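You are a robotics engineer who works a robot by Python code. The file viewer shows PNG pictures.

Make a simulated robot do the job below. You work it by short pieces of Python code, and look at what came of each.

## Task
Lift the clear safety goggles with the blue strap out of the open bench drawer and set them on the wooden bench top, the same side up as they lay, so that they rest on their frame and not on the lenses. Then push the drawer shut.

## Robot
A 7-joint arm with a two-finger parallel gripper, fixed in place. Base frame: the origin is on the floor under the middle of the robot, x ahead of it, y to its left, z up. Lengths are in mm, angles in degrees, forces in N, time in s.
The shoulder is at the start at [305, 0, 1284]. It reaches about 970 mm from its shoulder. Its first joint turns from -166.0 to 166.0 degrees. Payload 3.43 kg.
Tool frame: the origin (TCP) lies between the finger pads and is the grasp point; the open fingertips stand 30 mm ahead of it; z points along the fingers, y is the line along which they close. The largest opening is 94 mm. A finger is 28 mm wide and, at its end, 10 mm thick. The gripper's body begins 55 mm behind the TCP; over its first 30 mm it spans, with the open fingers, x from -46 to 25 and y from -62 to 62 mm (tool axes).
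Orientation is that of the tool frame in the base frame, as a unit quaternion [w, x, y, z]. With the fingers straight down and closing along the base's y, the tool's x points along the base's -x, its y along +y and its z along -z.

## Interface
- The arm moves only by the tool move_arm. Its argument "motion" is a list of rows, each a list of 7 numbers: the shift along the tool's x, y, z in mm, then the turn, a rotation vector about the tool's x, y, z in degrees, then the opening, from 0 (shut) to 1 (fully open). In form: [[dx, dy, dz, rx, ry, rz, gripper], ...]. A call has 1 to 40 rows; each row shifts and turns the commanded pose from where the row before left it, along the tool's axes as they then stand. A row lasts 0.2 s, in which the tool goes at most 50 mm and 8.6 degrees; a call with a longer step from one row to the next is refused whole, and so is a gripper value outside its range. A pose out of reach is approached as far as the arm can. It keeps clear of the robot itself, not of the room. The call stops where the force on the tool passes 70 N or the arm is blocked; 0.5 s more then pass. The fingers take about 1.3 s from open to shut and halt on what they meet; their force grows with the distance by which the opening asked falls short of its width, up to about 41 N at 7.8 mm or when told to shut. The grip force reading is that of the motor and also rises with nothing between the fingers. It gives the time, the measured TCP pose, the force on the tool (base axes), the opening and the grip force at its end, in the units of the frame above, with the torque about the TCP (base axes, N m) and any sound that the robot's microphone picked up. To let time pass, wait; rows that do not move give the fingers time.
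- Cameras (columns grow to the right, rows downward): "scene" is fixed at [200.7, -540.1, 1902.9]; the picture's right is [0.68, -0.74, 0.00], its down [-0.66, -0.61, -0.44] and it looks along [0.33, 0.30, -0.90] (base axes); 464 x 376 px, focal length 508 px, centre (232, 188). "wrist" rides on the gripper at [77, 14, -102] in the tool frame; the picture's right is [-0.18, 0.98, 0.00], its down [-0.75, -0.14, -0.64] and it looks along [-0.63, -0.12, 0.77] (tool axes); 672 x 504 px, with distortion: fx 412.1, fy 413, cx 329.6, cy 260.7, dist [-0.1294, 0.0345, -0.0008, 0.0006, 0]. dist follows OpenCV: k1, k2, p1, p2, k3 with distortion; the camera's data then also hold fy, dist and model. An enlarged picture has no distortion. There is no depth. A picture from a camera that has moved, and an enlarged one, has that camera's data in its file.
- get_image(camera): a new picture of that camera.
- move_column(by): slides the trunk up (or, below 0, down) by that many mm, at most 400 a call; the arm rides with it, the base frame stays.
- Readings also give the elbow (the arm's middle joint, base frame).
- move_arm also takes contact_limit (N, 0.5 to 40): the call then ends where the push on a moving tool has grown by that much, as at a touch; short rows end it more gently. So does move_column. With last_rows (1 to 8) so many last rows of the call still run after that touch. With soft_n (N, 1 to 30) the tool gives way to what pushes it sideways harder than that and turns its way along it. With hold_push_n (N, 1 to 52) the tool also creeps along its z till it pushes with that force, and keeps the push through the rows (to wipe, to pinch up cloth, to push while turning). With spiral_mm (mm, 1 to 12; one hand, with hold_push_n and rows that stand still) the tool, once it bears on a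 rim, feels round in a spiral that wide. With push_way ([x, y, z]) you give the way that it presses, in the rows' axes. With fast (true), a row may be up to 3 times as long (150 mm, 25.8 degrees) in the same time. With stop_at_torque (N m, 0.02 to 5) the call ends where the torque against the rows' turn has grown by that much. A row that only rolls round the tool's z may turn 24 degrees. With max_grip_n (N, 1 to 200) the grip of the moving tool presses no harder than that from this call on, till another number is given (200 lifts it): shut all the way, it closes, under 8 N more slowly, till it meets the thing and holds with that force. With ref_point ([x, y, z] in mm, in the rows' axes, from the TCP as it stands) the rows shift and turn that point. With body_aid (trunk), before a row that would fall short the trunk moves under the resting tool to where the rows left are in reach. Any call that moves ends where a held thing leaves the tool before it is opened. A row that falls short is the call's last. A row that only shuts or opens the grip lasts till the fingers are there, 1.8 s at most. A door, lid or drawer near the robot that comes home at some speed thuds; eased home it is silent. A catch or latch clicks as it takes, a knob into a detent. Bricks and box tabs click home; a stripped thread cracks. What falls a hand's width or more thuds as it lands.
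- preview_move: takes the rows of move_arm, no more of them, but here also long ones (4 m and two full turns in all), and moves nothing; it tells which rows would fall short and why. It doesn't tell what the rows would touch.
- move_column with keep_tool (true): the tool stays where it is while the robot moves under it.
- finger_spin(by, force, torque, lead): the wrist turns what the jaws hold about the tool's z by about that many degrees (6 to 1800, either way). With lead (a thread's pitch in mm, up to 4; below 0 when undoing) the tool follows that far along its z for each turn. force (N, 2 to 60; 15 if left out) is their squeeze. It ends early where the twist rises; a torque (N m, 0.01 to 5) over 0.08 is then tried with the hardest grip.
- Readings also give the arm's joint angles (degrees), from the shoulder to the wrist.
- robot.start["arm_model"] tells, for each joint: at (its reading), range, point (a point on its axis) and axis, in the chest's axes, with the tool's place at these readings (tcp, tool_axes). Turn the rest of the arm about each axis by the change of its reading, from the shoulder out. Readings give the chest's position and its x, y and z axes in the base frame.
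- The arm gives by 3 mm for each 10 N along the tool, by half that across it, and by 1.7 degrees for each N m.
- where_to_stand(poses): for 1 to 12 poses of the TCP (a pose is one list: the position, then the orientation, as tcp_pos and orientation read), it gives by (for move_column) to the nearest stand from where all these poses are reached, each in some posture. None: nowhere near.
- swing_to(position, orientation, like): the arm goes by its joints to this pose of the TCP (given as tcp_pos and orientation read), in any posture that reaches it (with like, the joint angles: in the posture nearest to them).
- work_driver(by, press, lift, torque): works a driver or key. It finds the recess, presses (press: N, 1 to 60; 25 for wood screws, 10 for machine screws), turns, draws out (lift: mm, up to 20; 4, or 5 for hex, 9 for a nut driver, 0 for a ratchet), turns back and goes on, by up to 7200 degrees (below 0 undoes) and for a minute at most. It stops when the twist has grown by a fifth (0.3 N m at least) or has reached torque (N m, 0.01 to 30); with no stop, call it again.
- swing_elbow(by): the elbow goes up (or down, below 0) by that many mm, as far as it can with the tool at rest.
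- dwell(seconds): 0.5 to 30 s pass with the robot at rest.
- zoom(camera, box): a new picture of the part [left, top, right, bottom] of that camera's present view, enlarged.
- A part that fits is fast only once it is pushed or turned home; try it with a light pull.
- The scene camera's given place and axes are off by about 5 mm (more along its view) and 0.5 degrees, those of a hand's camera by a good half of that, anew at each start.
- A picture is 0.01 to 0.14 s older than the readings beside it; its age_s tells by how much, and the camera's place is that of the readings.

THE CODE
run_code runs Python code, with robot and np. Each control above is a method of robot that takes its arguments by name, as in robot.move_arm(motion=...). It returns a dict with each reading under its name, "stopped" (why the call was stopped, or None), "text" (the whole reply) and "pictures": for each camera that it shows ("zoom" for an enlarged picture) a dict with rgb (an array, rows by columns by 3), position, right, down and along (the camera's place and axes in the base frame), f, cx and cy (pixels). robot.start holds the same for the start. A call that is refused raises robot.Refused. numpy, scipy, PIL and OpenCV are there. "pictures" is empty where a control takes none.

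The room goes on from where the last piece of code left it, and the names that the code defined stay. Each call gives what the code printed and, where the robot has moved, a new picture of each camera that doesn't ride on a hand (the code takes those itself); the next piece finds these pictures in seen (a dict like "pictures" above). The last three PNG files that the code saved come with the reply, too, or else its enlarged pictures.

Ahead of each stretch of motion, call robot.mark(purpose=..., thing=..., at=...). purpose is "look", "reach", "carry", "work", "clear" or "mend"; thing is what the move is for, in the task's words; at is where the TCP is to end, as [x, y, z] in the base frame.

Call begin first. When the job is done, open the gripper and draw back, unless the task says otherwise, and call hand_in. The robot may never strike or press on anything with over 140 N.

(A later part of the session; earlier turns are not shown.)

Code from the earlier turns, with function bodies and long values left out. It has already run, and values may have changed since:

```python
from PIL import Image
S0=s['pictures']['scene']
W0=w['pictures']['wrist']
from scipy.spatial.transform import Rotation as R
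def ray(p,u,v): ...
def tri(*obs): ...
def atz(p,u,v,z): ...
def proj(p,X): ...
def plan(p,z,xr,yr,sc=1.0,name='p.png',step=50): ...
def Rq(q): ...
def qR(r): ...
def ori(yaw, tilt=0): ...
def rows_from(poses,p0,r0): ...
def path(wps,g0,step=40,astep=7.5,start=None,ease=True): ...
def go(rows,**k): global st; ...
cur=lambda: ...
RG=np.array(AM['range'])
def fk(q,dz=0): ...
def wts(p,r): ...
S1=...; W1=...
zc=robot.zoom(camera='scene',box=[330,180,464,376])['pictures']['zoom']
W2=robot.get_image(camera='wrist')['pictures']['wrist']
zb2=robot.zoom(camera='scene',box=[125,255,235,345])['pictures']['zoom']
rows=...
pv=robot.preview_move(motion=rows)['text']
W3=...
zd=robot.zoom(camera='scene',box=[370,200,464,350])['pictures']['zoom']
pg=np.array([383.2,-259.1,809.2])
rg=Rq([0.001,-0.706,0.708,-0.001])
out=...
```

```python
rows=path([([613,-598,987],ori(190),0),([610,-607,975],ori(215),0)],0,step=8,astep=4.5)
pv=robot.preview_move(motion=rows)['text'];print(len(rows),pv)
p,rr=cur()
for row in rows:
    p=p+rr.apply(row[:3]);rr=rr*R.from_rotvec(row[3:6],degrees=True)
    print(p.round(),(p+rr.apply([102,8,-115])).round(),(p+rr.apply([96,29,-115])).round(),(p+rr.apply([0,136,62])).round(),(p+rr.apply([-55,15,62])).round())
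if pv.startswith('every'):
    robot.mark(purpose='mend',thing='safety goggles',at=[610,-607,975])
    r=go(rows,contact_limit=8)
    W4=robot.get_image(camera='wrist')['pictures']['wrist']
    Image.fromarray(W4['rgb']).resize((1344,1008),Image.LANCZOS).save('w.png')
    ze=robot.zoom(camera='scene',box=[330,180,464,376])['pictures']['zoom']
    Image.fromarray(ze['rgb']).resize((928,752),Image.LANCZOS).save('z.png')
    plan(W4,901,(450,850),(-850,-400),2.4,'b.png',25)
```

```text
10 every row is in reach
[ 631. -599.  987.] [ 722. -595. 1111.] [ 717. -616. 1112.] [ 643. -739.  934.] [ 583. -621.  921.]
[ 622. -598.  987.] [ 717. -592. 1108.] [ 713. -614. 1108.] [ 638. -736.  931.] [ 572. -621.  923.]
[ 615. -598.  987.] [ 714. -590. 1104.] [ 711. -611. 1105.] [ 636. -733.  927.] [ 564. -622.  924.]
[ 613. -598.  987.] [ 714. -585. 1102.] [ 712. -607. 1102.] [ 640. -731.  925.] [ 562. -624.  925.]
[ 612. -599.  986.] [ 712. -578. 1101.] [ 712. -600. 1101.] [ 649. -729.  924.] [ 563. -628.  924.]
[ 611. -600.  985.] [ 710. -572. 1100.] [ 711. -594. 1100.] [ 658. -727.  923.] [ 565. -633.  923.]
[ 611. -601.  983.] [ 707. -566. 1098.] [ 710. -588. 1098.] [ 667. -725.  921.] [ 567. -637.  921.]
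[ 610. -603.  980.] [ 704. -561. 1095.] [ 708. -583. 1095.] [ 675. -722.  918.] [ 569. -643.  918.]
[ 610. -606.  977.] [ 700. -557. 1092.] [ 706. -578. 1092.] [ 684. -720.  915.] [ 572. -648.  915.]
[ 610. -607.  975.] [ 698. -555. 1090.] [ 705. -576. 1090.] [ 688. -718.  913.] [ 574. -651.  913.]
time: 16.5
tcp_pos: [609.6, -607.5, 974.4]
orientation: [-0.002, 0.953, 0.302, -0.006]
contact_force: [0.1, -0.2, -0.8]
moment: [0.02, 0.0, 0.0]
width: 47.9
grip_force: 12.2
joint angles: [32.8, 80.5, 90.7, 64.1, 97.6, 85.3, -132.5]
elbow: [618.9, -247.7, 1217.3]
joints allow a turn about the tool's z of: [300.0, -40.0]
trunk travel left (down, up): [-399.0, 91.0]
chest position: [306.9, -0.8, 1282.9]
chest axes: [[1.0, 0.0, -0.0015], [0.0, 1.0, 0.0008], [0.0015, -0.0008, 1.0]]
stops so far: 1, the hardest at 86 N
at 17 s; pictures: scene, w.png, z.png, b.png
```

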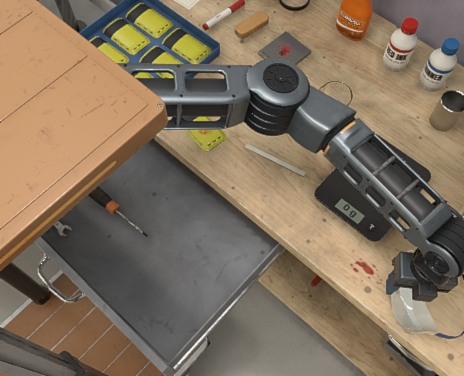

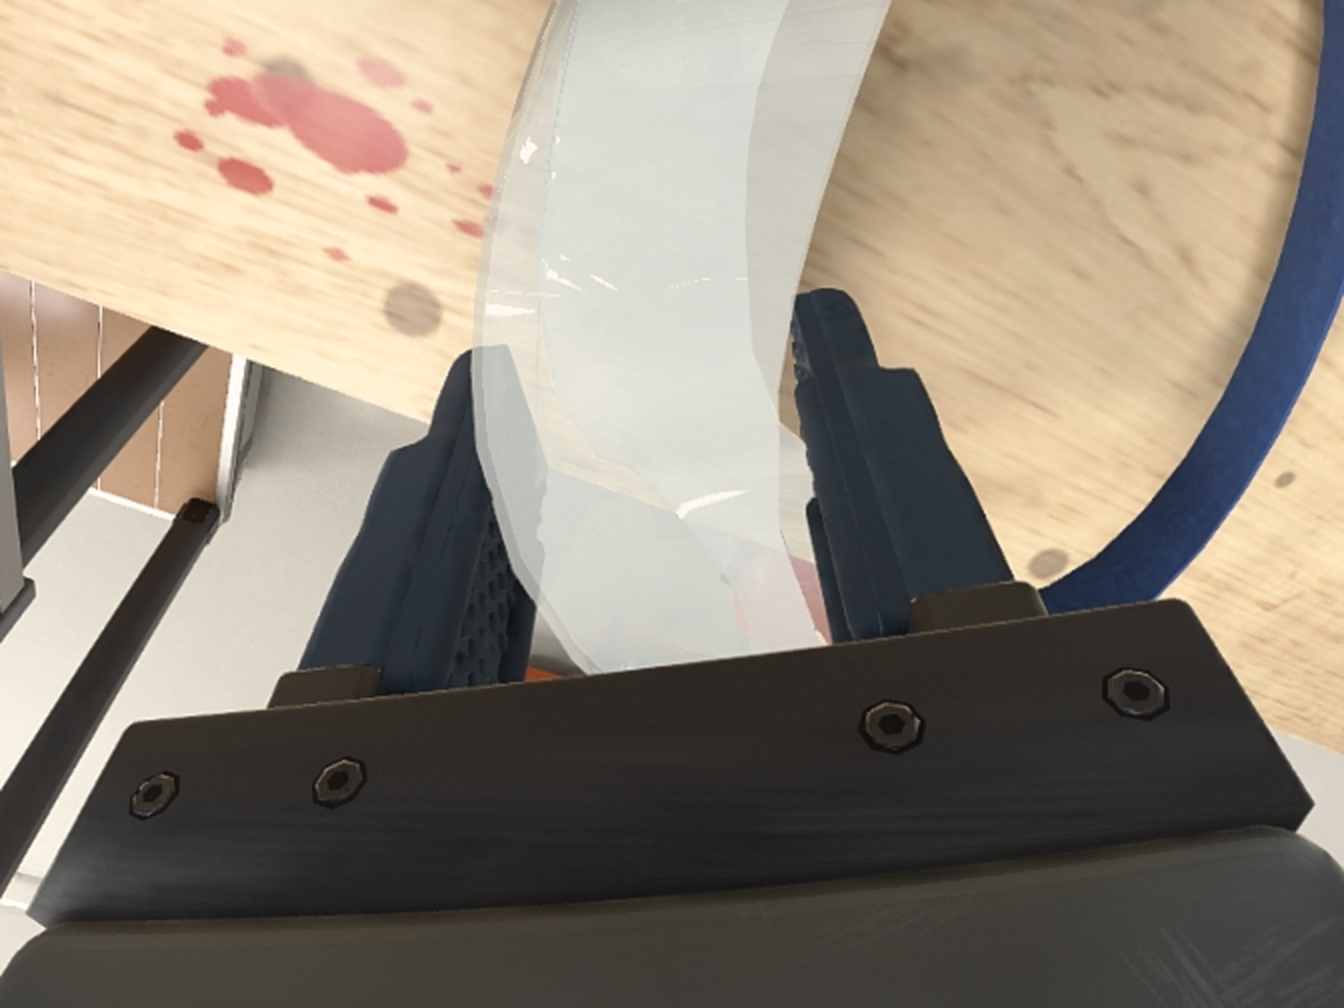

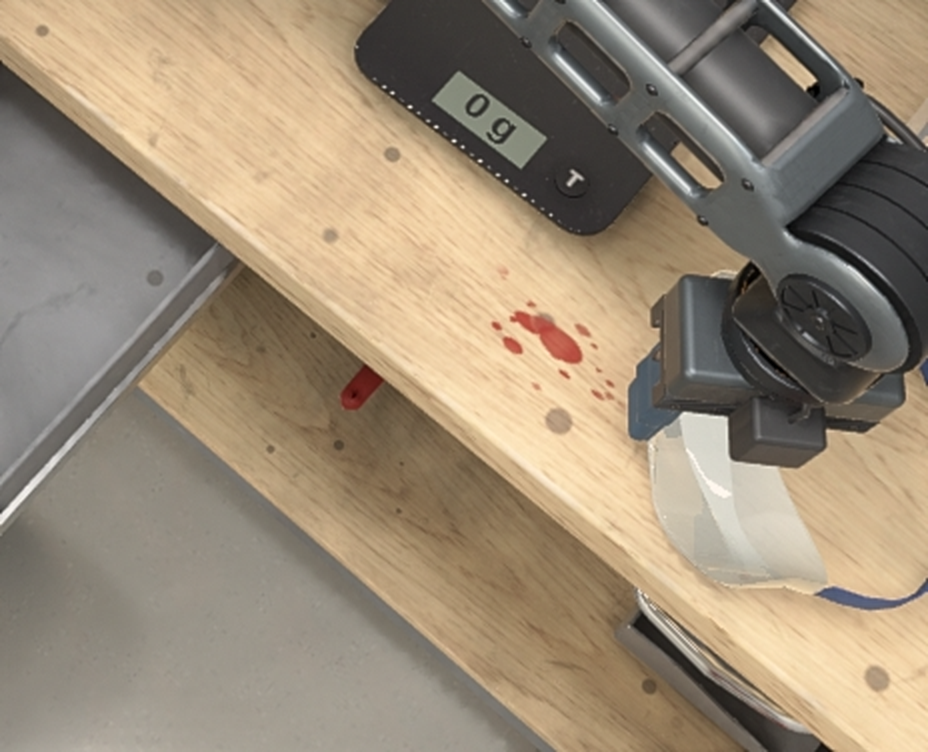

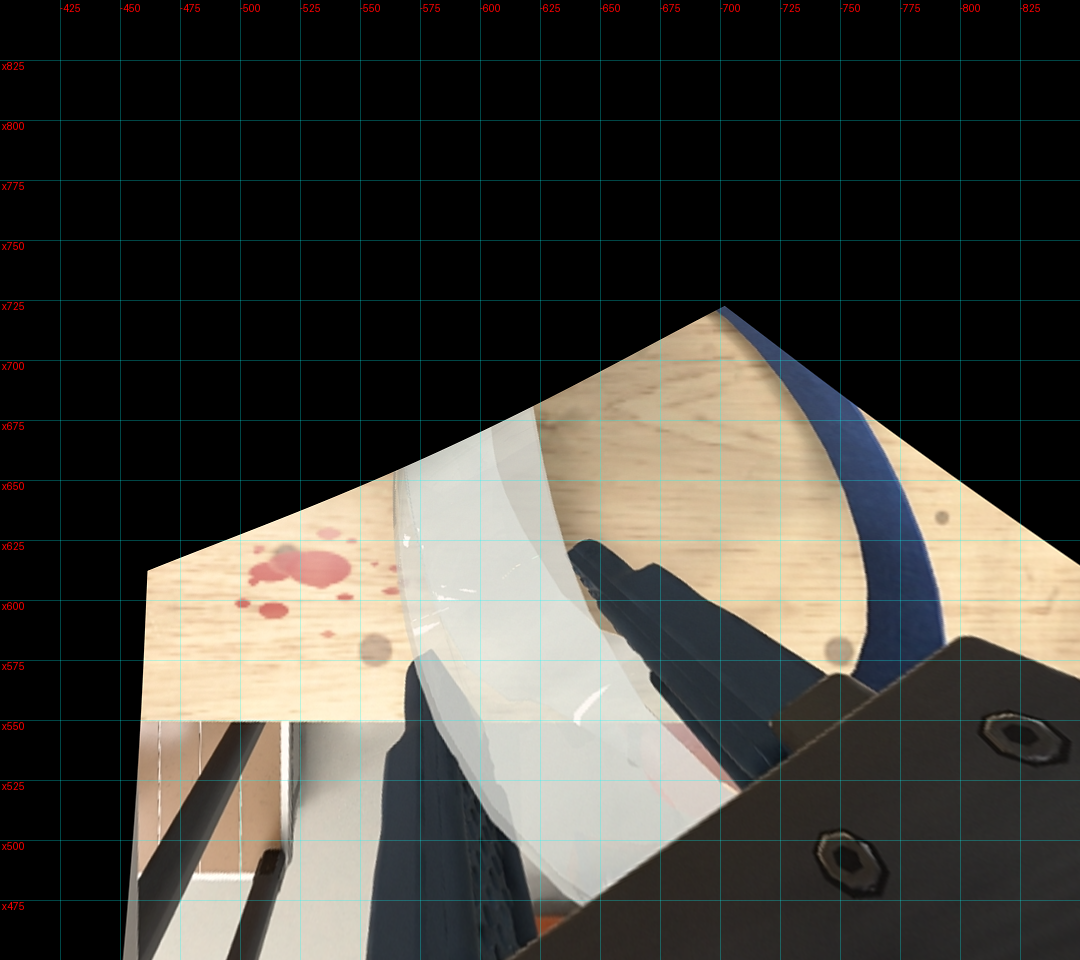

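```python
robot.mark(purpose='carry',thing='safety goggles',at=[612,-608,962])
rows=rows_from([([611,-608,971],ori(215),0),([612,-608,968],ori(215),0)]+[([612,-608,z],ori(215),0) for z in np.arange(966,955,-1.5)],*cur())
r=go(rows,contact_limit=2.5)
W5=robot.get_image(camera='wrist')['pictures']['wrist']
Image.fromarray(W5['rgb']).resize((1344,1008),Image.LANCZOS).save('w.png')
ze=robot.zoom(camera='scene',box=[330,180,464,376])['pictures']['zoom']
Image.fromarray(ze['rgb']).resize((928,752),Image.LANCZOS).save('z.png')
```

```text
time: 17.8
tcp_pos: [614.1, -606.3, 968.6]
orientation: [-0.003, 0.953, 0.302, -0.001]
contact_force: [-2.0, 0.1, -1.1]
moment: [0.0, 0.08, -0.01]
width: 47.9
grip_force: 12.3
joint angles: [33.0, 80.3, 91.1, 63.2, 98.1, 84.8, -131.9]
elbow: [617.2, -249.2, 1216.0]
joints allow a turn about the tool's z of: [300.0, -40.0]
trunk travel left (down, up): [-399.0, 91.0]
chest position: [306.8, -0.8, 1282.9]
chest axes: [[1.0, 0.0, -0.0015], [0.0, 1.0, 0.0009], [0.0015, -0.0009, 1.0]]
stops so far: 1, the hardest at 86 N
stopped in row 4: the force on the tool changed by as much as was asked; the commanded pose now lies on the row's line, as far along as the tool got
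at 18 s; pictures: scene, w.png, z.png
```

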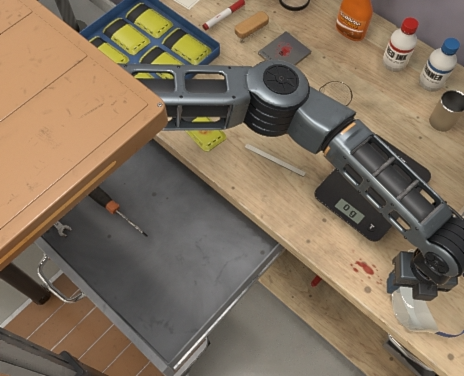

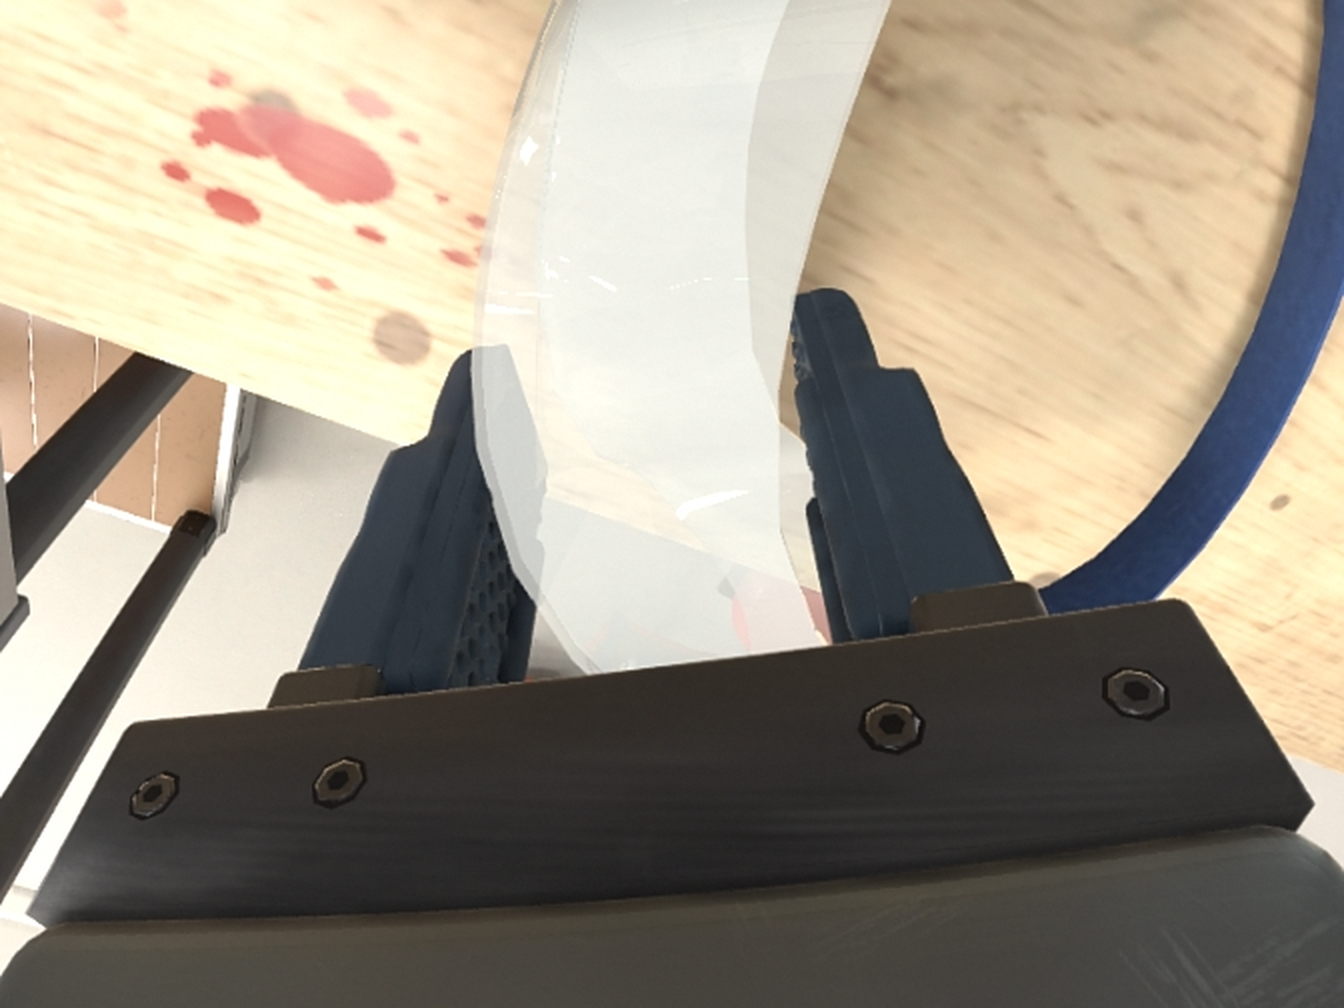

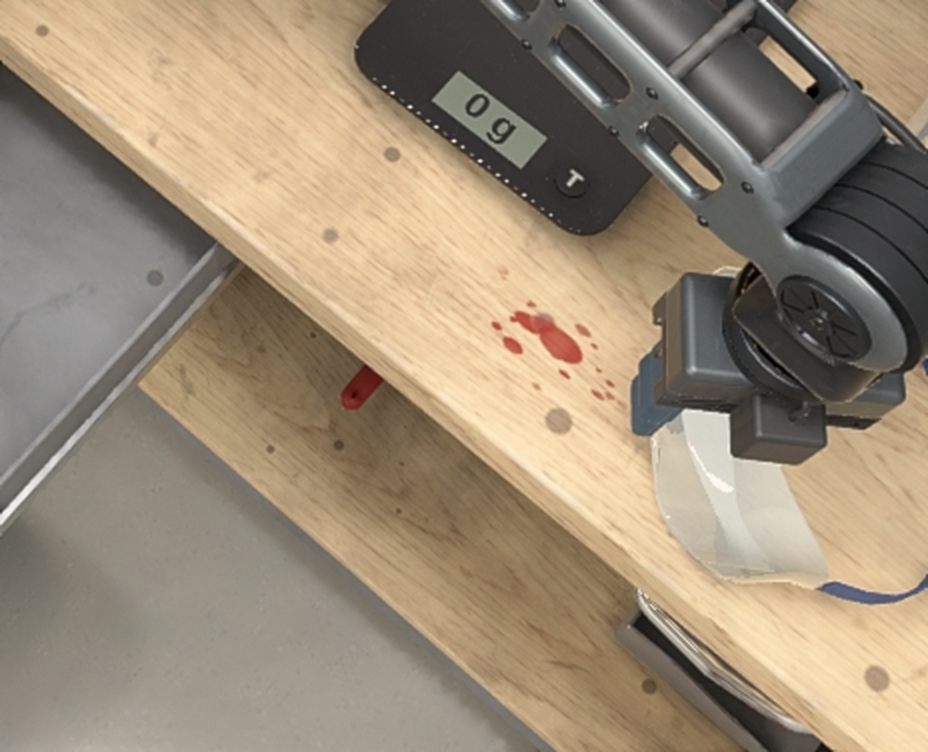

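```python
robot.mark(purpose='carry',thing='safety goggles',at=[610,-607,962])
rows=rows_from([([611,-606.5,967.5],ori(215),0),([610,-607,966],ori(215),0)]+[([610,-607,z],ori(215),0) for z in np.arange(964.5,955,-1.5)],*cur())
r=go(rows,contact_limit=3.5)
W5=robot.get_image(camera='wrist')['pictures']['wrist']
Image.fromarray(W5['rgb']).resize((1344,1008),Image.LANCZOS).save('w.png')
```

```text
time: 19.8
tcp_pos: [609.7, -607.6, 963.1]
orientation: [0.002, 0.954, 0.298, 0.0]
contact_force: [0.4, -0.5, 0.7]
moment: [0.04, 0.02, -0.04]
width: 47.9
grip_force: 12.2
joint angles: [33.0, 79.8, 91.6, 64.0, 98.8, 83.9, -132.3]
elbow: [614.8, -250.4, 1211.7]
joints allow a turn about the tool's z of: [300.0, -40.0]
trunk travel left (down, up): [-399.0, 91.0]
chest position: [306.8, -0.8, 1282.9]
chest axes: [[1.0, 0.0, -0.0015], [0.0, 1.0, 0.0008], [0.0015, -0.0008, 1.0]]
stops so far: 1, the hardest at 86 N
stopped in row 7: the force on the tool changed by as much as was asked; the commanded pose now lies on the row's line, as far along as the tool got
at 20 s; pictures: scene, w.png
```

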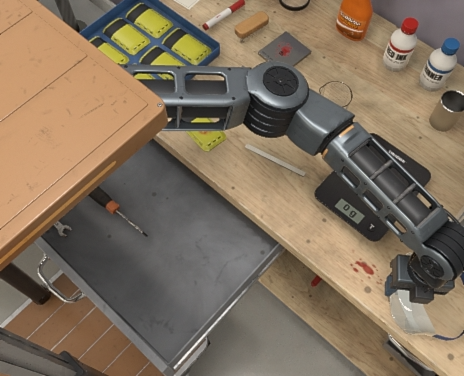

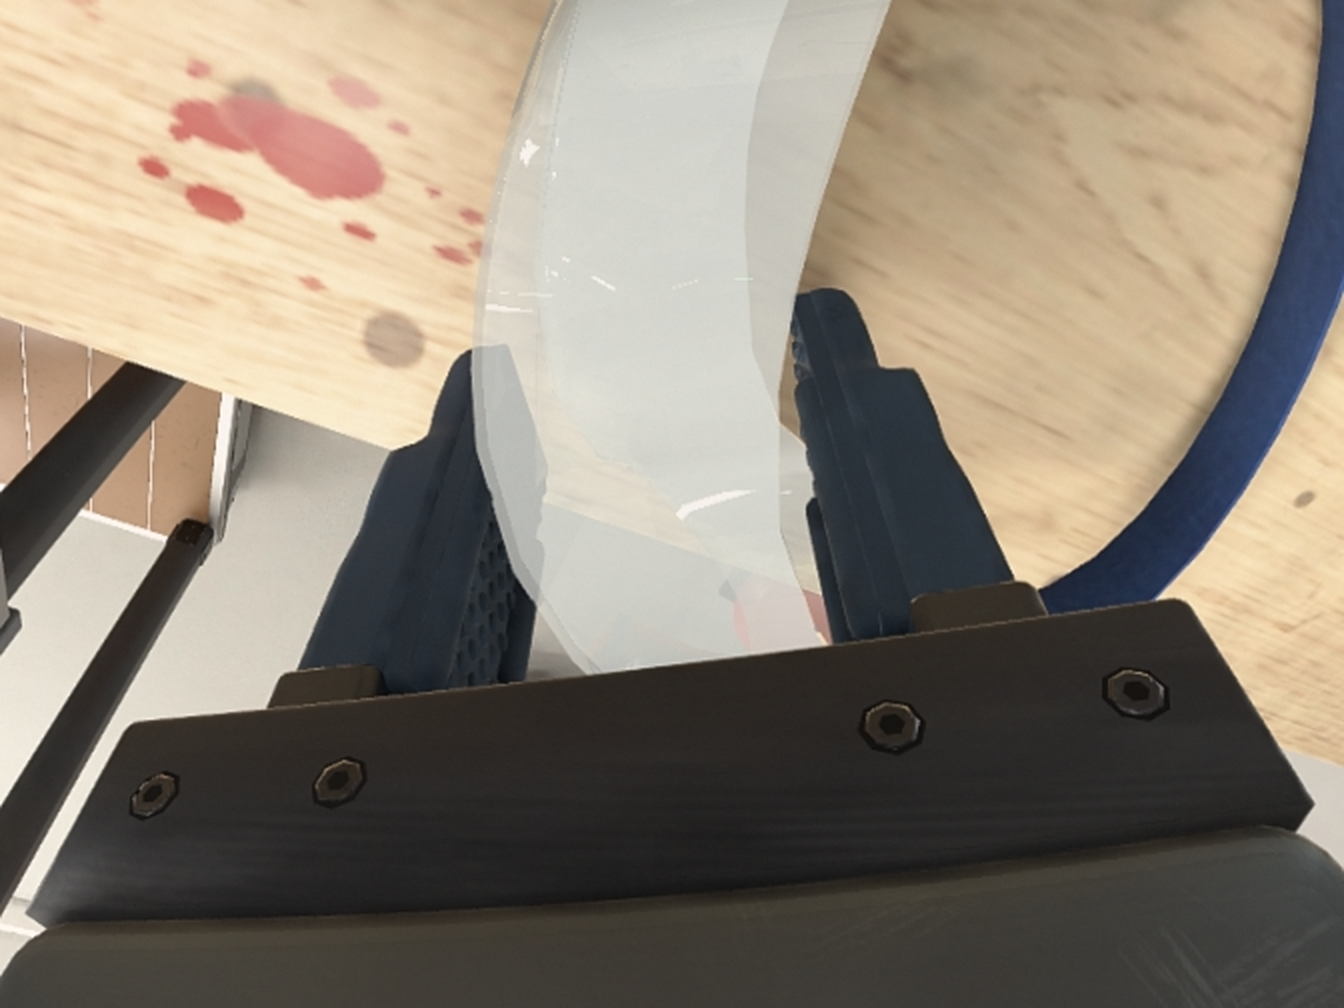

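```python
rows=[[0,0,0,0,0,0,0.76]]+path([([609,-607,1020],ori(215),.76),([595,-590,1045],ori(213),.76),([520,-490,1050],ori(195),.6)],.76,step=32,astep=7)
pv=robot.preview_move(motion=rows)['text'];print(len(rows),pv)
if pv.startswith('every'):
    robot.mark(purpose='clear',thing='safety goggles',at=[520,-490,1050])
    r=go(rows)
    W6=robot.get_image(camera='wrist')['pictures']['wrist']
    Image.fromarray(W6['rgb']).resize((1344,1008),Image.LANCZOS).save('w.png')
    ze=robot.zoom(camera='scene',box=[330,180,464,376])['pictures']['zoom']
    Image.fromarray(ze['rgb']).resize((928,752),Image.LANCZOS).save('z.png')
```

```text
9 every row is in reach
time: 22.7
tcp_pos: [521.7, -488.4, 1048.5]
orientation: [0.001, 0.991, 0.13, 0.0]
contact_force: [0.1, -0.1, -0.6]
moment: [0.01, -0.04, -0.01]
width: 57.8
grip_force: 0.0
joint angles: [18.3, 85.6, 90.2, 103.4, 94.5, 90.8, -136.7]
elbow: [673.4, -164.3, 1253.9]
joints allow a turn about the tool's z of: [300.0, -40.0]
trunk travel left (down, up): [-399.0, 91.0]
chest position: [307.2, -1.1, 1282.9]
chest axes: [[1.0, 0.0001, -0.0015], [-0.0001, 1.0, 0.0006], [0.0015, -0.0006, 1.0]]
stops so far: 1, the hardest at 86 N
at 23 s; pictures: scene, w.png, z.png
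```

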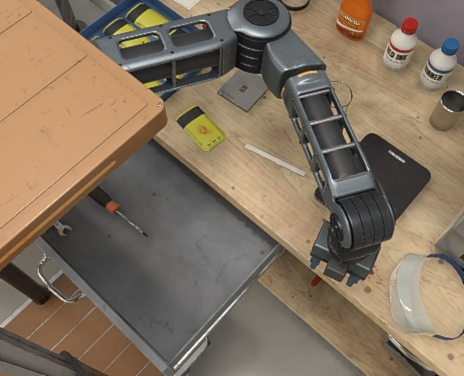

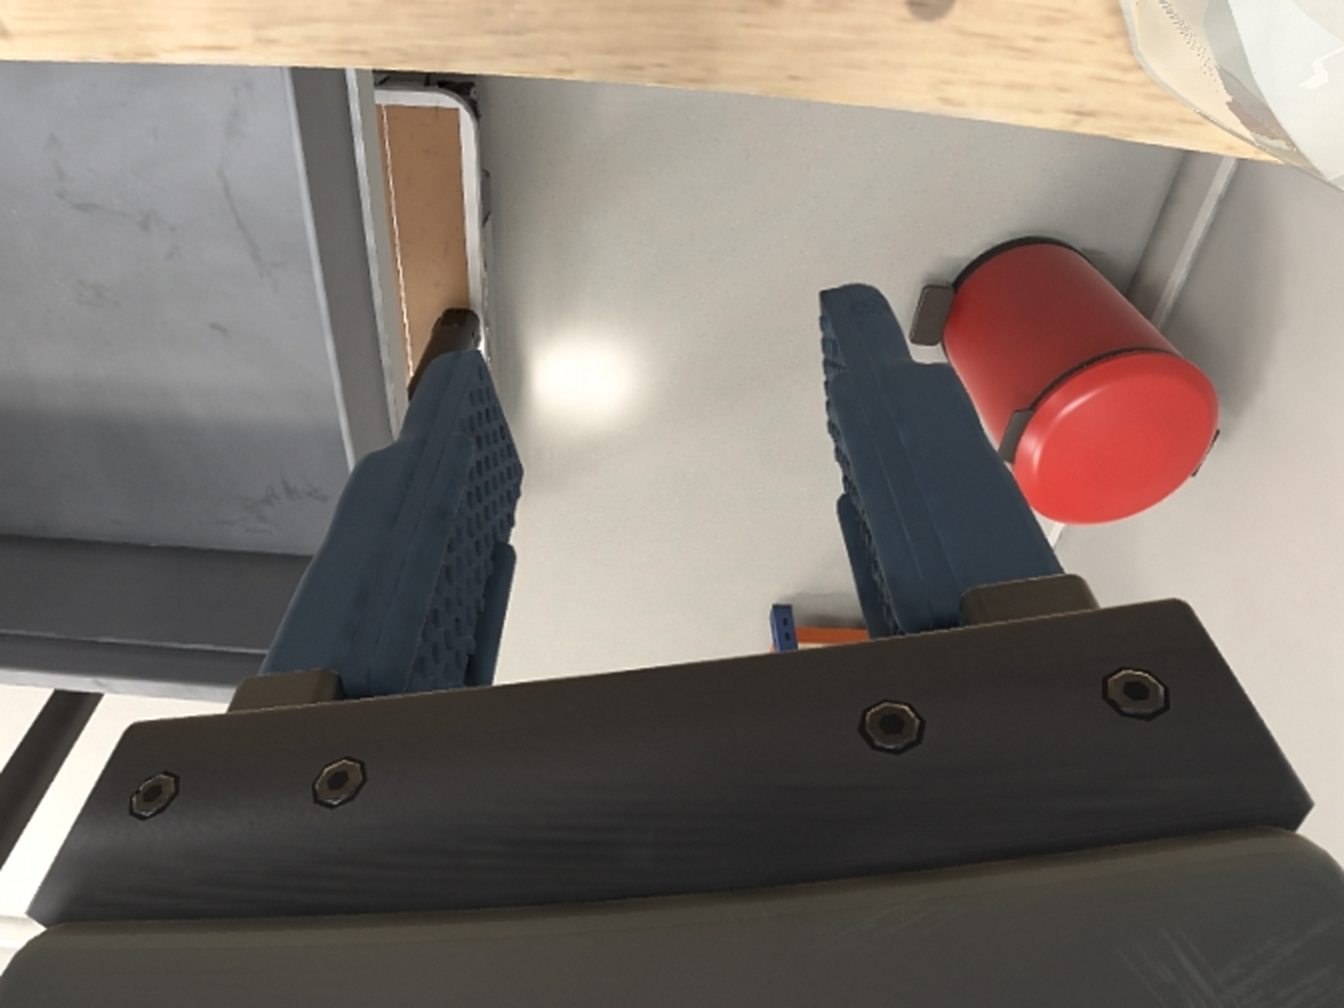

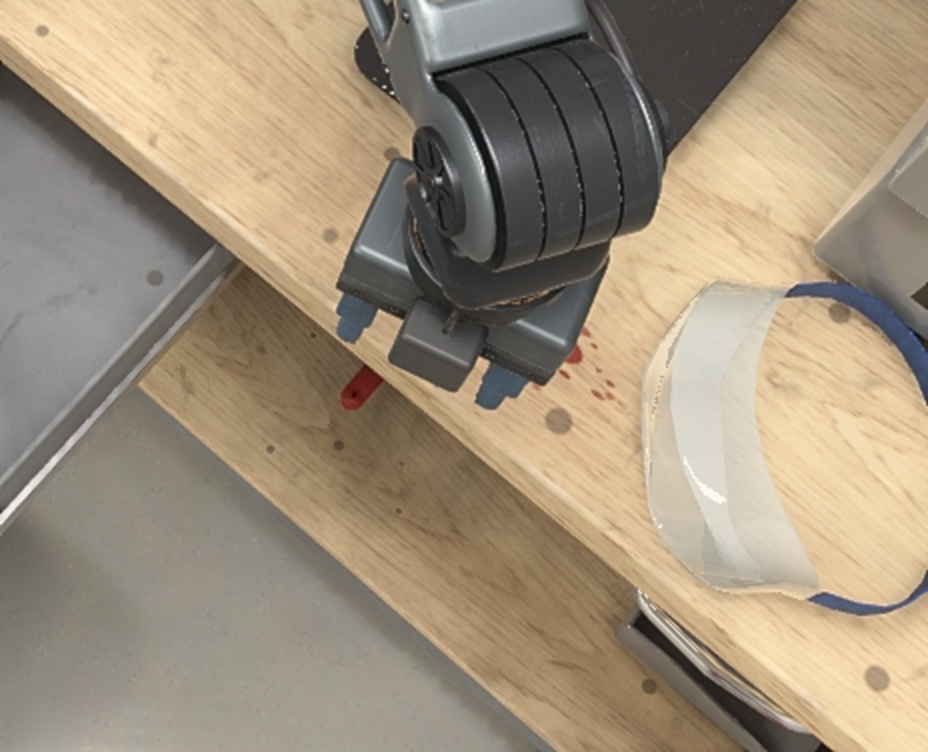

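```python
def atx(p,u,v,x):
    o,d=ray(p,u,v);return (o+d*(x-o[0])/d[0]).round(1)
print('floor line',atz(W6,65,272,747.5),'inner top',atx(W6,65,320,211),atx(W6,65,332,211),'outer',atx(W6,65,348,193))
print('W1',atz(W1,1170/2,300/2,747.5),atx(W1,1295/2,520/2,211),atx(W1,1330/2,660/2,211),atx(W1,1335/2,725/2,193))
zf=robot.zoom(camera='scene',box=[20,235,110,315])['pictures']['zoom']
Image.fromarray(zf['rgb']).resize((928,752),Image.LANCZOS).save('z.png')
zg=robot.zoom(camera='scene',box=[140,305,230,376])['pictures']['zoom']
Image.fromarray(zg['rgb']).resize((928,752),Image.LANCZOS).save('z2.png')
for yaw in (180,90):
  for t in (-15,-30,-45):
    rows=path([([400,-330,935],ori(195+(yaw-195)*.4,t*.4),.3),([250,-130,905],ori(195+(yaw-195)*.8,t*.8),0),([125,-50,895],ori(yaw,t),0),([100,-40,815],ori(yaw,t),0)],.6,step=46)
    r2=path([([540,-40,815],ori(yaw,-45),0)],0,step=48,start=(np.array([100,-40,815]),ori(yaw,t)),ease=False)
    print(yaw,t,len(rows),len(r2),robot.preview_move(motion=rows+r2)['text'])
```

```text
floor line [ 214.3 -145.7  747.5] inner top [ 211.  -185.   829.4] [ 211.  -193.9  847.9] outer [ 193.  -192.2  858.1]
W1 [ 215.4 -190.   747.5] [ 211.  -158.2  830.5] [ 211.  -132.3  863. ] [193.  -91.9 860.1]
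180 -15 18 10 would fall short: row 9, 10, 11, 12, 13, 14, 15 (row 9: joint 4, 7 at its end (1 is at the shoulder); short by 26.0 mm and 1.0 degrees; another posture of the arm reaches the last pose; with body_aid the robot looks for a place from which the rows are in reach)
180 -30 18 10 would fall short: row 9, 10, 11, 12, 13, 14, 15, 16 (row 9: joint 4, 6, 7 at its end (1 is at the shoulder); short by 34.0 mm and 2.0 degrees; another posture of the arm reaches the last pose; with body_aid the robot looks for a place from which the rows are in reach)
180 -45 18 10 would fall short: row 8, 9, 10, 11, 12, 13, 14, 15, 16, 17 (row 8: joint 6, 7 at its end (1 is at the shoulder); short by 33.0 mm and 3.0 degrees; another posture of the arm reaches the last pose; with body_aid the robot looks for a place from which the rows are in reach)
90 -15 19 10 would fall short: row 10, 11, 12, 13, 17, 18, 19, 22, 23, 24, 25, 26, 28 (row 10: joint 4 at its end (1 is at the shoulder); short by 28.0 mm and 4.0 degrees; another posture of the arm reaches the last pose; with body_aid the robot looks for a place from which the rows are in reach)
90 -30 20 10 would fall short: row 11, 12, 13, 17, 18, 19, 20, 22, 23, 24, 25, 26, 27, 28, 29, 30 (row 11: joint 4 at its end (1 is at the shoulder); short by 29.0 mm and 5.0 degrees; another posture of the arm reaches the last pose; with body_aid the robot looks for a place from which the rows are in reach)
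90 -45 20 10 would fall short: row 17, 18, 19, 24, 25, 26, 27, 28, 29, 30 (row 17: the arm would meet the robot's body; short by 41.0 mm and 6.0 degrees; another posture of the arm reaches the last pose; with body_aid the robot looks for a place from which the rows are in reach)
at 23 s; pictures: scene, z.png, z2.png
```

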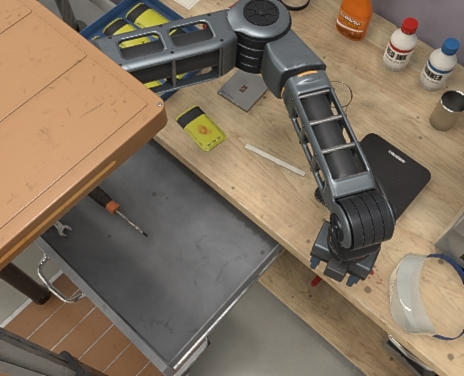

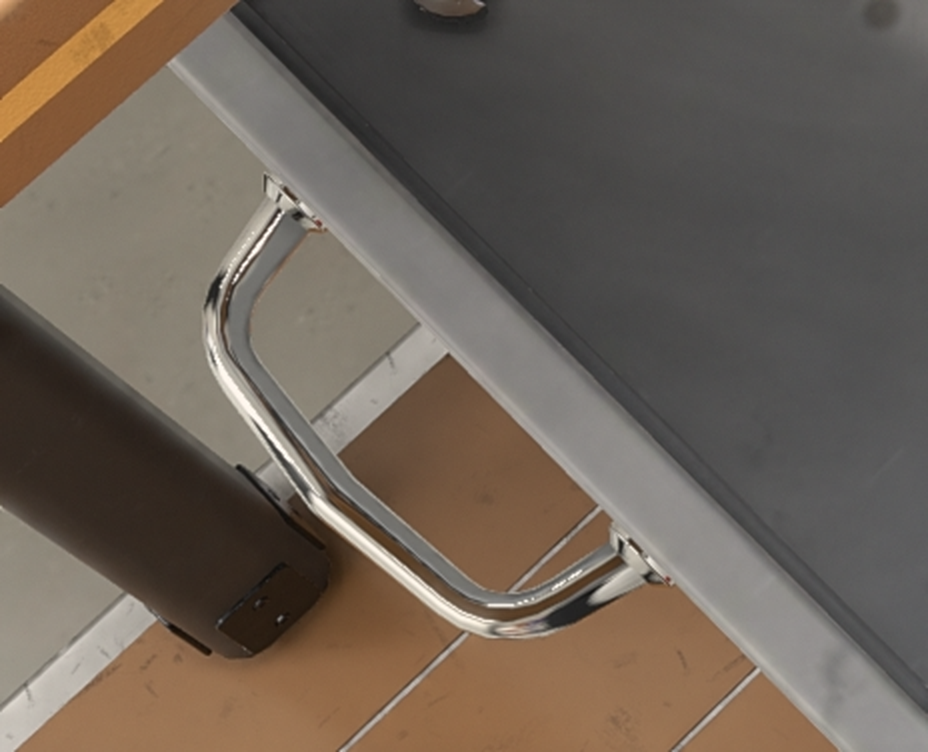

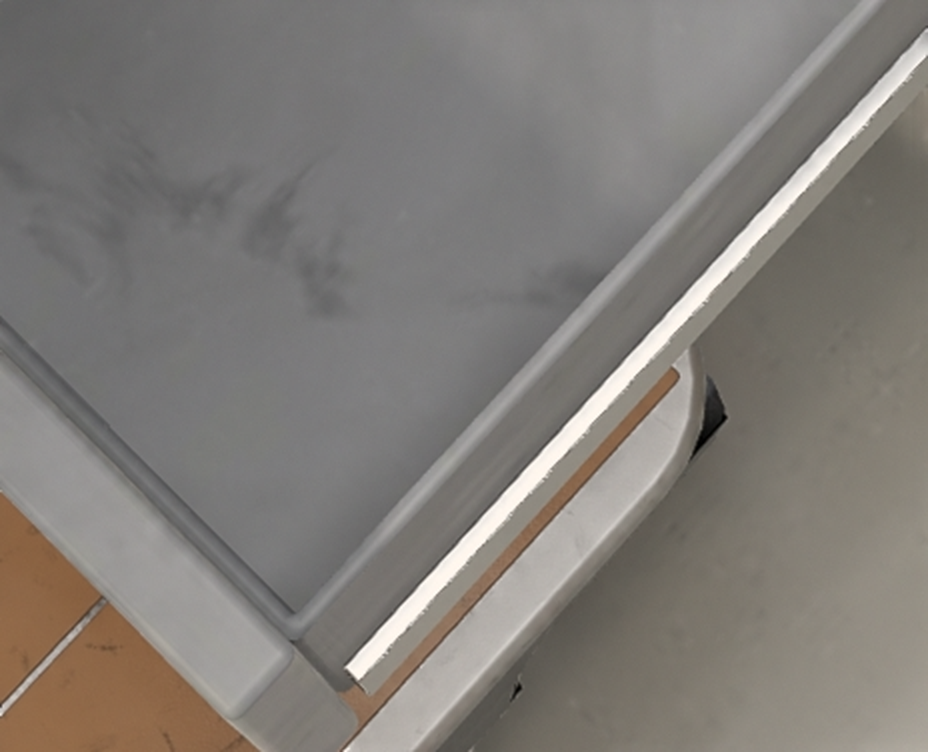

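```python
import itertools,time
t0=time.time()
def cand(yaw,t1,t2,dz,ymid=-130,hz=805):
    d=np.array([0,0,-dz])
    tip=lambda x,t:np.array([x,-40,hz])-ori(yaw,t).apply([0,0,30])+d
    a=path([([400,-330,945]+d,ori(195+(yaw-195)*.4,t1*.2),.3),([250,ymid,915]+d,ori(195+(yaw-195)*.8,t1*.7),0),(tip(135,t1)+[0,0,70],ori(yaw,t1),0),(tip(120,t1),ori(yaw,t1),0)],.6,step=46)
    b=path([(tip(560,t2),ori(yaw,t2),0)],0,step=48,start=(tip(120,t1),ori(yaw,t1)),ease=False)
    return a,b
for dz,yaw,t1 in itertools.product((80,),(135,90,45),(0,-20,-35)):
    a,b=cand(yaw,t1,-50,dz)
    if len(a+b)>40: print('long');continue
    print(dz,yaw,t1,len(a),len(b),robot.preview_move(motion=a+b)['text'][:190])
print(time.time()-t0)
```

```text
80 135 0 20 9 would fall short: row 13, 14, 15, 21, 22, 23, 24, 25, 26, 27, 28, 29 (row 13: joint 4 at its end (1 is at the shoulder); short by 21.0 mm and 2.0 degrees; another posture of the arm reaches 
80 135 -20 20 9 would fall short: row 16, 17, 22, 23, 24, 25, 26, 27, 28, 29 (row 16: joint 6, 7 at its end (1 is at the shoulder); short by 32.0 mm and 2.0 degrees; another posture of the arm reaches the l
80 135 -35 20 10 would fall short: row 14, 15, 16, 17, 18, 22, 23, 24, 25, 26, 27, 28, 29, 30 (row 14: joint 6, 7 at its end (1 is at the shoulder); short by 18.0 mm and 2.0 degrees; another posture of the a
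80 90 0 20 9 would fall short: row 13, 14, 15, 21, 22, 23, 24, 25, 26, 27, 28, 29 (row 13: joint 4 at its end (1 is at the shoulder); short by 21.0 mm and 3.0 degrees; another posture of the arm reaches 
80 90 -20 21 9 would fall short: row 24, 25, 26, 27, 28, 29, 30 (row 24: joint 3 at its end (1 is at the shoulder); short by 28.0 mm and 2.0 degrees; another posture of the arm reaches the last pose; with 
80 90 -35 21 10 would fall short: row 25, 26, 27, 28, 29, 30, 31 (row 25: joint 3 at its end (1 is at the shoulder); short by 26.0 mm and 1.0 degrees; another posture of the arm reaches the last pose; with 
80 45 0 23 9 would fall short: row 16, 17, 18, 25, 26, 27, 28, 29, 30, 31, 32 (row 16: joint 4 at its end (1 is at the shoulder); short by 33.0 mm and 7.0 degrees; another posture of the arm reaches the 
80 45 -20 23 9 would fall short: row 26, 27, 28, 29, 30, 31, 32 (row 26: joint 3 at its end (1 is at the shoulder); short by 27.0 mm and 2.0 degrees; another posture of the arm reaches the last pose; with 
80 45 -35 24 10 would fall short: row 28, 29, 30, 31, 32, 33, 34 (row 28: joint 3 at its end (1 is at the shoulder); short by 26.0 mm and 1.0 degrees; another posture of the arm reaches the last pose; with 
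6.812150955200195
at 23 s; pictures: scene
```

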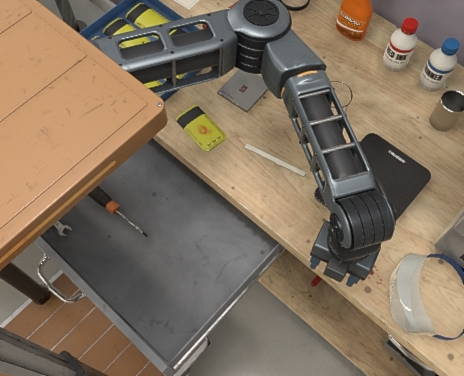

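```python
from scipy.optimize import minimize
def best(P,zdir,qs,dz=0):
    zdir=np.array(zdir)/np.linalg.norm(zdir)
    def eq(x):
        p,Rm,_=fk(np.r_[x[:6],0],dz);return np.r_[(p-P)/10,(Rm[:,2]-zdir)[:2]*30]
    def iq(x):
        return np.r_[x[:6]-RG[:6,0]-x[6],RG[:6,1]-x[:6]-x[6]]
    r=minimize(lambda x:-x[6],np.r_[qs[:6],0],constraints=[{'type':'eq','fun':eq},{'type':'ineq','fun':iq}],method='SLSQP',options={'maxiter':80,'ftol':1e-3})
    return r.x,np.abs(eq(r.x)).max()
qs=np.array([6.0,69.6,130.9,132.5,133.7,77.8,0])
for y,zd in ((-70,(.68,.45,-.58)),(-70,(.6,.62,-.5)),(-70,(.55,.72,-.42)),(-70,(.1,.55,-.83)),(-70,(.3,.6,-.74)),(-200,(0,0,-1)),(-250,(.95,0,-.3)),(-150,(.85,.45,-.25))):
    print(y,zd)
    for x in (120,250,350,450,550):
        q,e=best(np.array([x,y,805]),zd,qs)
        print('   ',x,q.round(0),round(e,2),fk(np.r_[q[:6],0])[2][[3,5]].round(0).tolist())
print('post',atz(S0,42,298,100),atz(W6,229,163,100),tri((W6,229,163),(W4,98,257)))
```

```text
-70 (0.68, 0.45, -0.58)
    120 [ 92.  61. 126. 108.  81.  94.  21.] 0.0 [[260.0, -338.0, 1066.0], [-19.0, -162.0, 924.0]]
    250 [ 63.  56. 137. 122.  97. 105.  10.] 0.0 [[425.0, -296.0, 1035.0], [111.0, -162.0, 924.0]]
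    350 [ 38.  57. 147. 128. 112. 115.  -0.] 0.0 [[547.0, -213.0, 1039.0], [211.0, -162.0, 924.0]]
    450 [ 15.  63. 153. 130. 130. 121.  -6.] 0.0 [[633.0, -104.0, 1071.0], [311.0, -162.0, 924.0]]
    550 [ -4.  69. 151. 127. 146. 119.  -4.] 0.0 [[670.0, 5.0, 1108.0], [411.0, -162.0, 924.0]]
-70 (0.6, 0.62, -0.5)
    120 [ 86.  58. 125. 105.  76.  93.  22.] 0.0 [[299.0, -330.0, 1050.0], [-3.0, -197.0, 908.0]]
    250 [ 57.  55. 136. 118.  91. 104.  11.] 0.0 [[455.0, -277.0, 1030.0], [127.0, -197.0, 908.0]]
    350 [ 34.  58. 145. 123. 103. 113.   2.] 0.0 [[560.0, -202.0, 1043.0], [227.0, -197.0, 908.0]]
    450 [ 17.  64. 149. 124. 116. 117.  -2.] 0.0 [[633.0, -119.0, 1079.0], [327.0, -197.0, 908.0]]
    550 [  3.  71. 149. 121. 127. 117.  -2.] 0.0 [[672.0, -42.0, 1119.0], [427.0, -197.0, 908.0]]
-70 (0.55, 0.72, -0.42)
    120 [ 82.  56. 125. 102.  71.  93.  22.] 0.0 [[316.0, -323.0, 1041.0], [7.0, -218.0, 891.0]]
    250 [ 54.  54. 136. 114.  86. 104.  11.] 0.0 [[467.0, -267.0, 1026.0], [137.0, -218.0, 891.0]]
    350 [ 34.  58. 144. 119.  96. 112.   3.] 0.0 [[562.0, -200.0, 1043.0], [237.0, -218.0, 891.0]]
    450 [ 18.  64. 148. 120. 107. 116.  -1.] 0.0 [[630.0, -130.0, 1080.0], [337.0, -218.0, 891.0]]
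    550 [  7.  71. 148. 117. 118. 116.  -1.] 0.0 [[669.0, -67.0, 1120.0], [437.0, -218.0, 891.0]]
-70 (0.1, 0.55, -0.83)
    120 [ 48.  43. 128. 127. 113.  96.  19.] 0.0 [[458.0, -212.0, 975.0], [100.0, -183.0, 975.0]]
    250 [ 24.  55. 142. 135. 116.  94.   5.] 0.0 [[583.0, -147.0, 1029.0], [230.0, -183.0, 975.0]]
    350 [ -7.  56. 144. 136. 125. 109.   3.] 0.0 [[622.0, 19.0, 1032.0], [330.0, -183.0, 975.0]]
    450 [-19.  63. 140. 133. 126. 108.   7.] 0.0 [[641.0, 89.0, 1077.0], [430.0, -183.0, 975.0]]
    550 [-23.  71. 134. 125. 123. 102.  13.] 0.0 [[658.0, 117.0, 1125.0], [530.0, -183.0, 975.0]]
-70 (0.3, 0.6, -0.74)
    120 [ 65.  51. 124. 119.  98.  92.  23.] 0.0 [[402.0, -284.0, 1012.0], [58.0, -193.0, 957.0]]
    250 [ 33.  52. 138. 129. 109. 103.   9.] 0.0 [[543.0, -186.0, 1014.0], [188.0, -193.0, 957.0]]
    350 [  8.  56. 144. 132. 119. 112.   3.] 0.0 [[616.0, -69.0, 1034.0], [288.0, -193.0, 957.0]]
    450 [ -5.  65. 143. 131. 125. 111.   4.] 0.0 [[657.0, 10.0, 1083.0], [388.0, -193.0, 957.0]]
    550 [-14.  71. 139. 125. 128. 107.   8.] 0.0 [[673.0, 64.0, 1128.0], [488.0, -193.0, 957.0]]
-200 (0, 0, -1)
    120 [ 47.  48. 125. 131. 142.  97.  16.] 0.0 [[478.0, -229.0, 998.0], [120.0, -200.0, 1010.0]]
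    250 [ 24.  61. 137. 139. 144.  87.   8.] 0.0 [[603.0, -160.0, 1062.0], [250.0, -200.0, 1010.0]]
    350 [  2.  66. 139. 139. 143.  82.   8.] 0.0 [[659.0, -36.0, 1091.0], [350.0, -200.0, 1010.0]]
    450 [-14.  70. 134. 134. 137.  77.  13.] 0.0 [[669.0, 64.0, 1118.0], [450.0, -200.0, 1010.0]]
    550 [-25.  68. 126. 126. 129.  77.  21.] 0.0 [[650.0, 129.0, 1115.0], [550.0, -200.0, 1010.0]]
-250 (0.95, 0, -0.3)
    120 [113.  74. 139.  84.  75. 107.   8.] 0.0 [[134.0, -339.0, 1144.0], [-75.0, -250.0, 867.0]]
    250 [ 92.  72. 142. 101.  90. 110.   5.] 0.0 [[268.0, -372.0, 1129.0], [55.0, -250.0, 867.0]]
    350 [ 74.  71. 147. 108. 104. 115.   0.] 0.0 [[384.0, -362.0, 1120.0], [155.0, -250.0, 867.0]]
    450 [ 55.  71. 151. 112. 122. 119.  -4.] 0.0 [[500.0, -315.0, 1121.0], [255.0, -250.0, 867.0]]
    550 [ 35.  72. 153. 113. 144. 121.  -6.] 0.0 [[600.0, -229.0, 1128.0], [355.0, -250.0, 867.0]]
-150 (0.85, 0.45, -0.25)
    120 [106.  68. 134.  86.  59. 102.  13.] 0.0 [[181.0, -343.0, 1108.0], [-55.0, -243.0, 857.0]]
    250 [ 82.  65. 138. 101.  75. 106.   9.] 0.0 [[330.0, -352.0, 1085.0], [75.0, -243.0, 857.0]]
    350 [ 63.  64. 144. 109.  88. 112.   3.] 0.0 [[444.0, -322.0, 1081.0], [175.0, -243.0, 857.0]]
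    450 [ 45.  67. 150. 112. 103. 118.  -3.] 0.0 [[543.0, -267.0, 1094.0], [275.0, -243.0, 857.0]]
    550 [ 29.  70. 152. 111. 120. 120.  -5.] 0.0 [[618.0, -195.0, 1117.0], [375.0, -243.0, 857.0]]
post [ 76.7 268.3 100. ] [  56.3 -241.3  100. ] (array([ 439. , -454. ,  851.6]), [40.2, 40.2])
at 23 s; pictures: none, as the robot has not moved
```

```python
def box(x,y,z,n=3): return np.array(list(itertools.product(np.linspace(*x,n),np.linspace(*y,n),np.linspace(*z,n))))
ang=np.linspace(0,2*np.pi,16,endpoint=False)
cyl=lambda r,zs:np.array([[r*np.cos(a),r*np.sin(a),z] for a in ang for z in zs])
HAND=np.vstack([box((-14,14),(-11,11),(0,30)),box((-14,14),(-24,24),(-55,0)),box((-33,27),(-48,48),(-90,-55),6),box((-48,-30),(-18,18),(-90,-55)),cyl(48,(-95,-115,-135)),cyl(66,(-155,-180,-205,-230,-255)),box((66,105),(-2,32),(-135,-92),4),box((30,70),(5,20),(-135,-110))])
def sdbox(P,x0,z0,z1):
    dx=x0-P[:,0];dz=np.maximum(z0-P[:,2],P[:,2]-z1)
    return np.where((dx<0)&(dz<0),np.maximum(dx,dz),np.hypot(np.maximum(dx,0),np.maximum(dz,0)))
def ori3(zd,roll):
    z=np.array(zd,float);z/=np.linalg.norm(z)
    n=np.cross(z,[0,1,0]);n/=np.linalg.norm(n)   # push normal (+x side)
    M=np.c_[n,np.cross(z,n),z]                      # roll 0: camera side faces the handle
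    return R.from_matrix(M)*R.from_euler('z',roll,degrees=True)
def tcp_for(bar,rr,along=12):
    z=rr.apply([0,0,1]);n=np.cross(z,[0,1,0]);n/=np.linalg.norm(n)
    nl=rr.inv().apply(n);h=14*abs(nl[0])+12*abs(nl[1])
    return np.array(bar,float)-along*z-(h+6)*n
def clear(p,rr,barx=571):
    P=p+rr.apply(HAND);return sdbox(P,549,863,901).min(),sdbox(P,barx+40,735,861).min()
res=[]
for zd in ((.35,.6,-.72),(.45,.6,-.66),(.4,.75,-.53),(.48,.75,-.45),(.42,.85,-.3),(.5,.3,-.8),(.55,0,-.83)):
    out=[]
    for roll in (0,45,90,135,180):
        rr=ori3(zd,roll);p=tcp_for([571,-65,795],rr);out.append((roll,*[int(c) for c in clear(p,rr)]))
    print(zd,out)
    for dz in (-60,0,85):
        q,e=best(p,zd,qs,dz);print('    ',dz,q.round(0),round(e,2),fk(np.r_[q[:6],0],dz)[2][3].round())
```

```text
(0.35, 0.6, -0.72) [(0, -17, 22), (45, -17, 11), (90, -14, 29), (135, -14, 31), (180, -12, 33)]
     -60 [ -8.  79. 139. 132. 121. 107.   8.] 0.0 [ 695.   30. 1118.]
     0 [-12.  70. 141. 124. 130. 109.   6.] 0.0 [ 670.   53. 1117.]
     85 [-20.  56. 141. 110. 145. 109.   6.] 0.0 [ 613.   86. 1120.]
(0.45, 0.6, -0.66) [(0, -18, 31), (45, -16, 19), (90, -6, 32), (135, -8, 38), (180, -5, 33)]
     -60 [ -4.  78. 142. 131. 123. 110.   5.] 0.0 [6.940e+02 1.000e+00 1.112e+03]
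     0 [ -8.  69. 144. 123. 132. 112.   3.] 0.0 [ 671.   26. 1112.]
     85 [-16.  56. 144. 109. 148. 112.   3.] 0.0 [ 615.   65. 1117.]
(0.4, 0.75, -0.53) [(0, -18, 16), (45, -3, 7), (90, -4, 30), (135, 0, 35), (180, -2, 32)]
     -60 [  3.  78. 142. 124. 110. 110.   5.] 0.0 [ 692.  -45. 1112.]
     0 [  1.  70. 144. 115. 118. 112.   3.] 0.0 [ 672.  -28. 1116.]
     85 [ -3.  58. 144. 100. 130. 112.   3.] 0.0 [ 631.   -6. 1129.]
(0.48, 0.75, -0.45) [(0, -17, 28), (45, 1, 15), (90, 4, 28), (135, 3, 37), (180, 8, 29)]
     -60 [  7.  77. 145. 122. 110. 113.   2.] 0.0 [ 685.  -71. 1103.]
     0 [  5.  69. 146. 113. 118. 114.   1.] 0.0 [ 666.  -54. 1109.]
     85 [  1.  57. 146.  98. 130. 114.   1.] 0.0 [ 626.  -30. 1124.]
(0.42, 0.85, -0.3) [(0, -18, 21), (45, 9, 0), (90, 5, 20), (135, 9, 35), (180, 7, 27)]
     -60 [ 12.  76. 146. 114. 100. 114.   1.] 0.0 [ 676. -100. 1095.]
     0 [ 11.  68. 147. 104. 106. 115.   0.] 0.0 [ 656.  -88. 1103.]
     85 [ 10.  57. 146.  88. 117. 114.   1.] 0.0 [ 616.  -74. 1120.]
(0.5, 0.3, -0.8) [(0, -5, 34), (45, -18, 36), (90, -8, 34), (135, -10, 36), (180, -5, 34)]
     -60 [-24.  73. 143. 142. 153. 111.   4.] 0.0 [ 658.  134. 1077.]
     0 [-30.  65. 146. 133. 163. 108.   1.] 0.0 [ 620.  157. 1084.]
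     85 [-29.  59. 151. 120. 168. 100.  -4.] 0.0 [ 602.  142. 1133.]
(0.55, 0, -0.83) [(0, 6, 35), (45, -5, 35), (90, -6, 35), (135, -8, 35), (180, -3, 35)]
     -60 [-22.  83. 156. 147. 173.  94.  -9.] 0.0 [ 677.  135. 1139.]
     0 [-21.  77. 160. 138. 177.  91. -13.] 0.0 [ 669.  126. 1159.]
     85 [-19.  69. 163. 124. 180.  85. -16.] 0.0 [ 652.  110. 1191.]
at 23 s; pictures: none, as the robot has not moved
```

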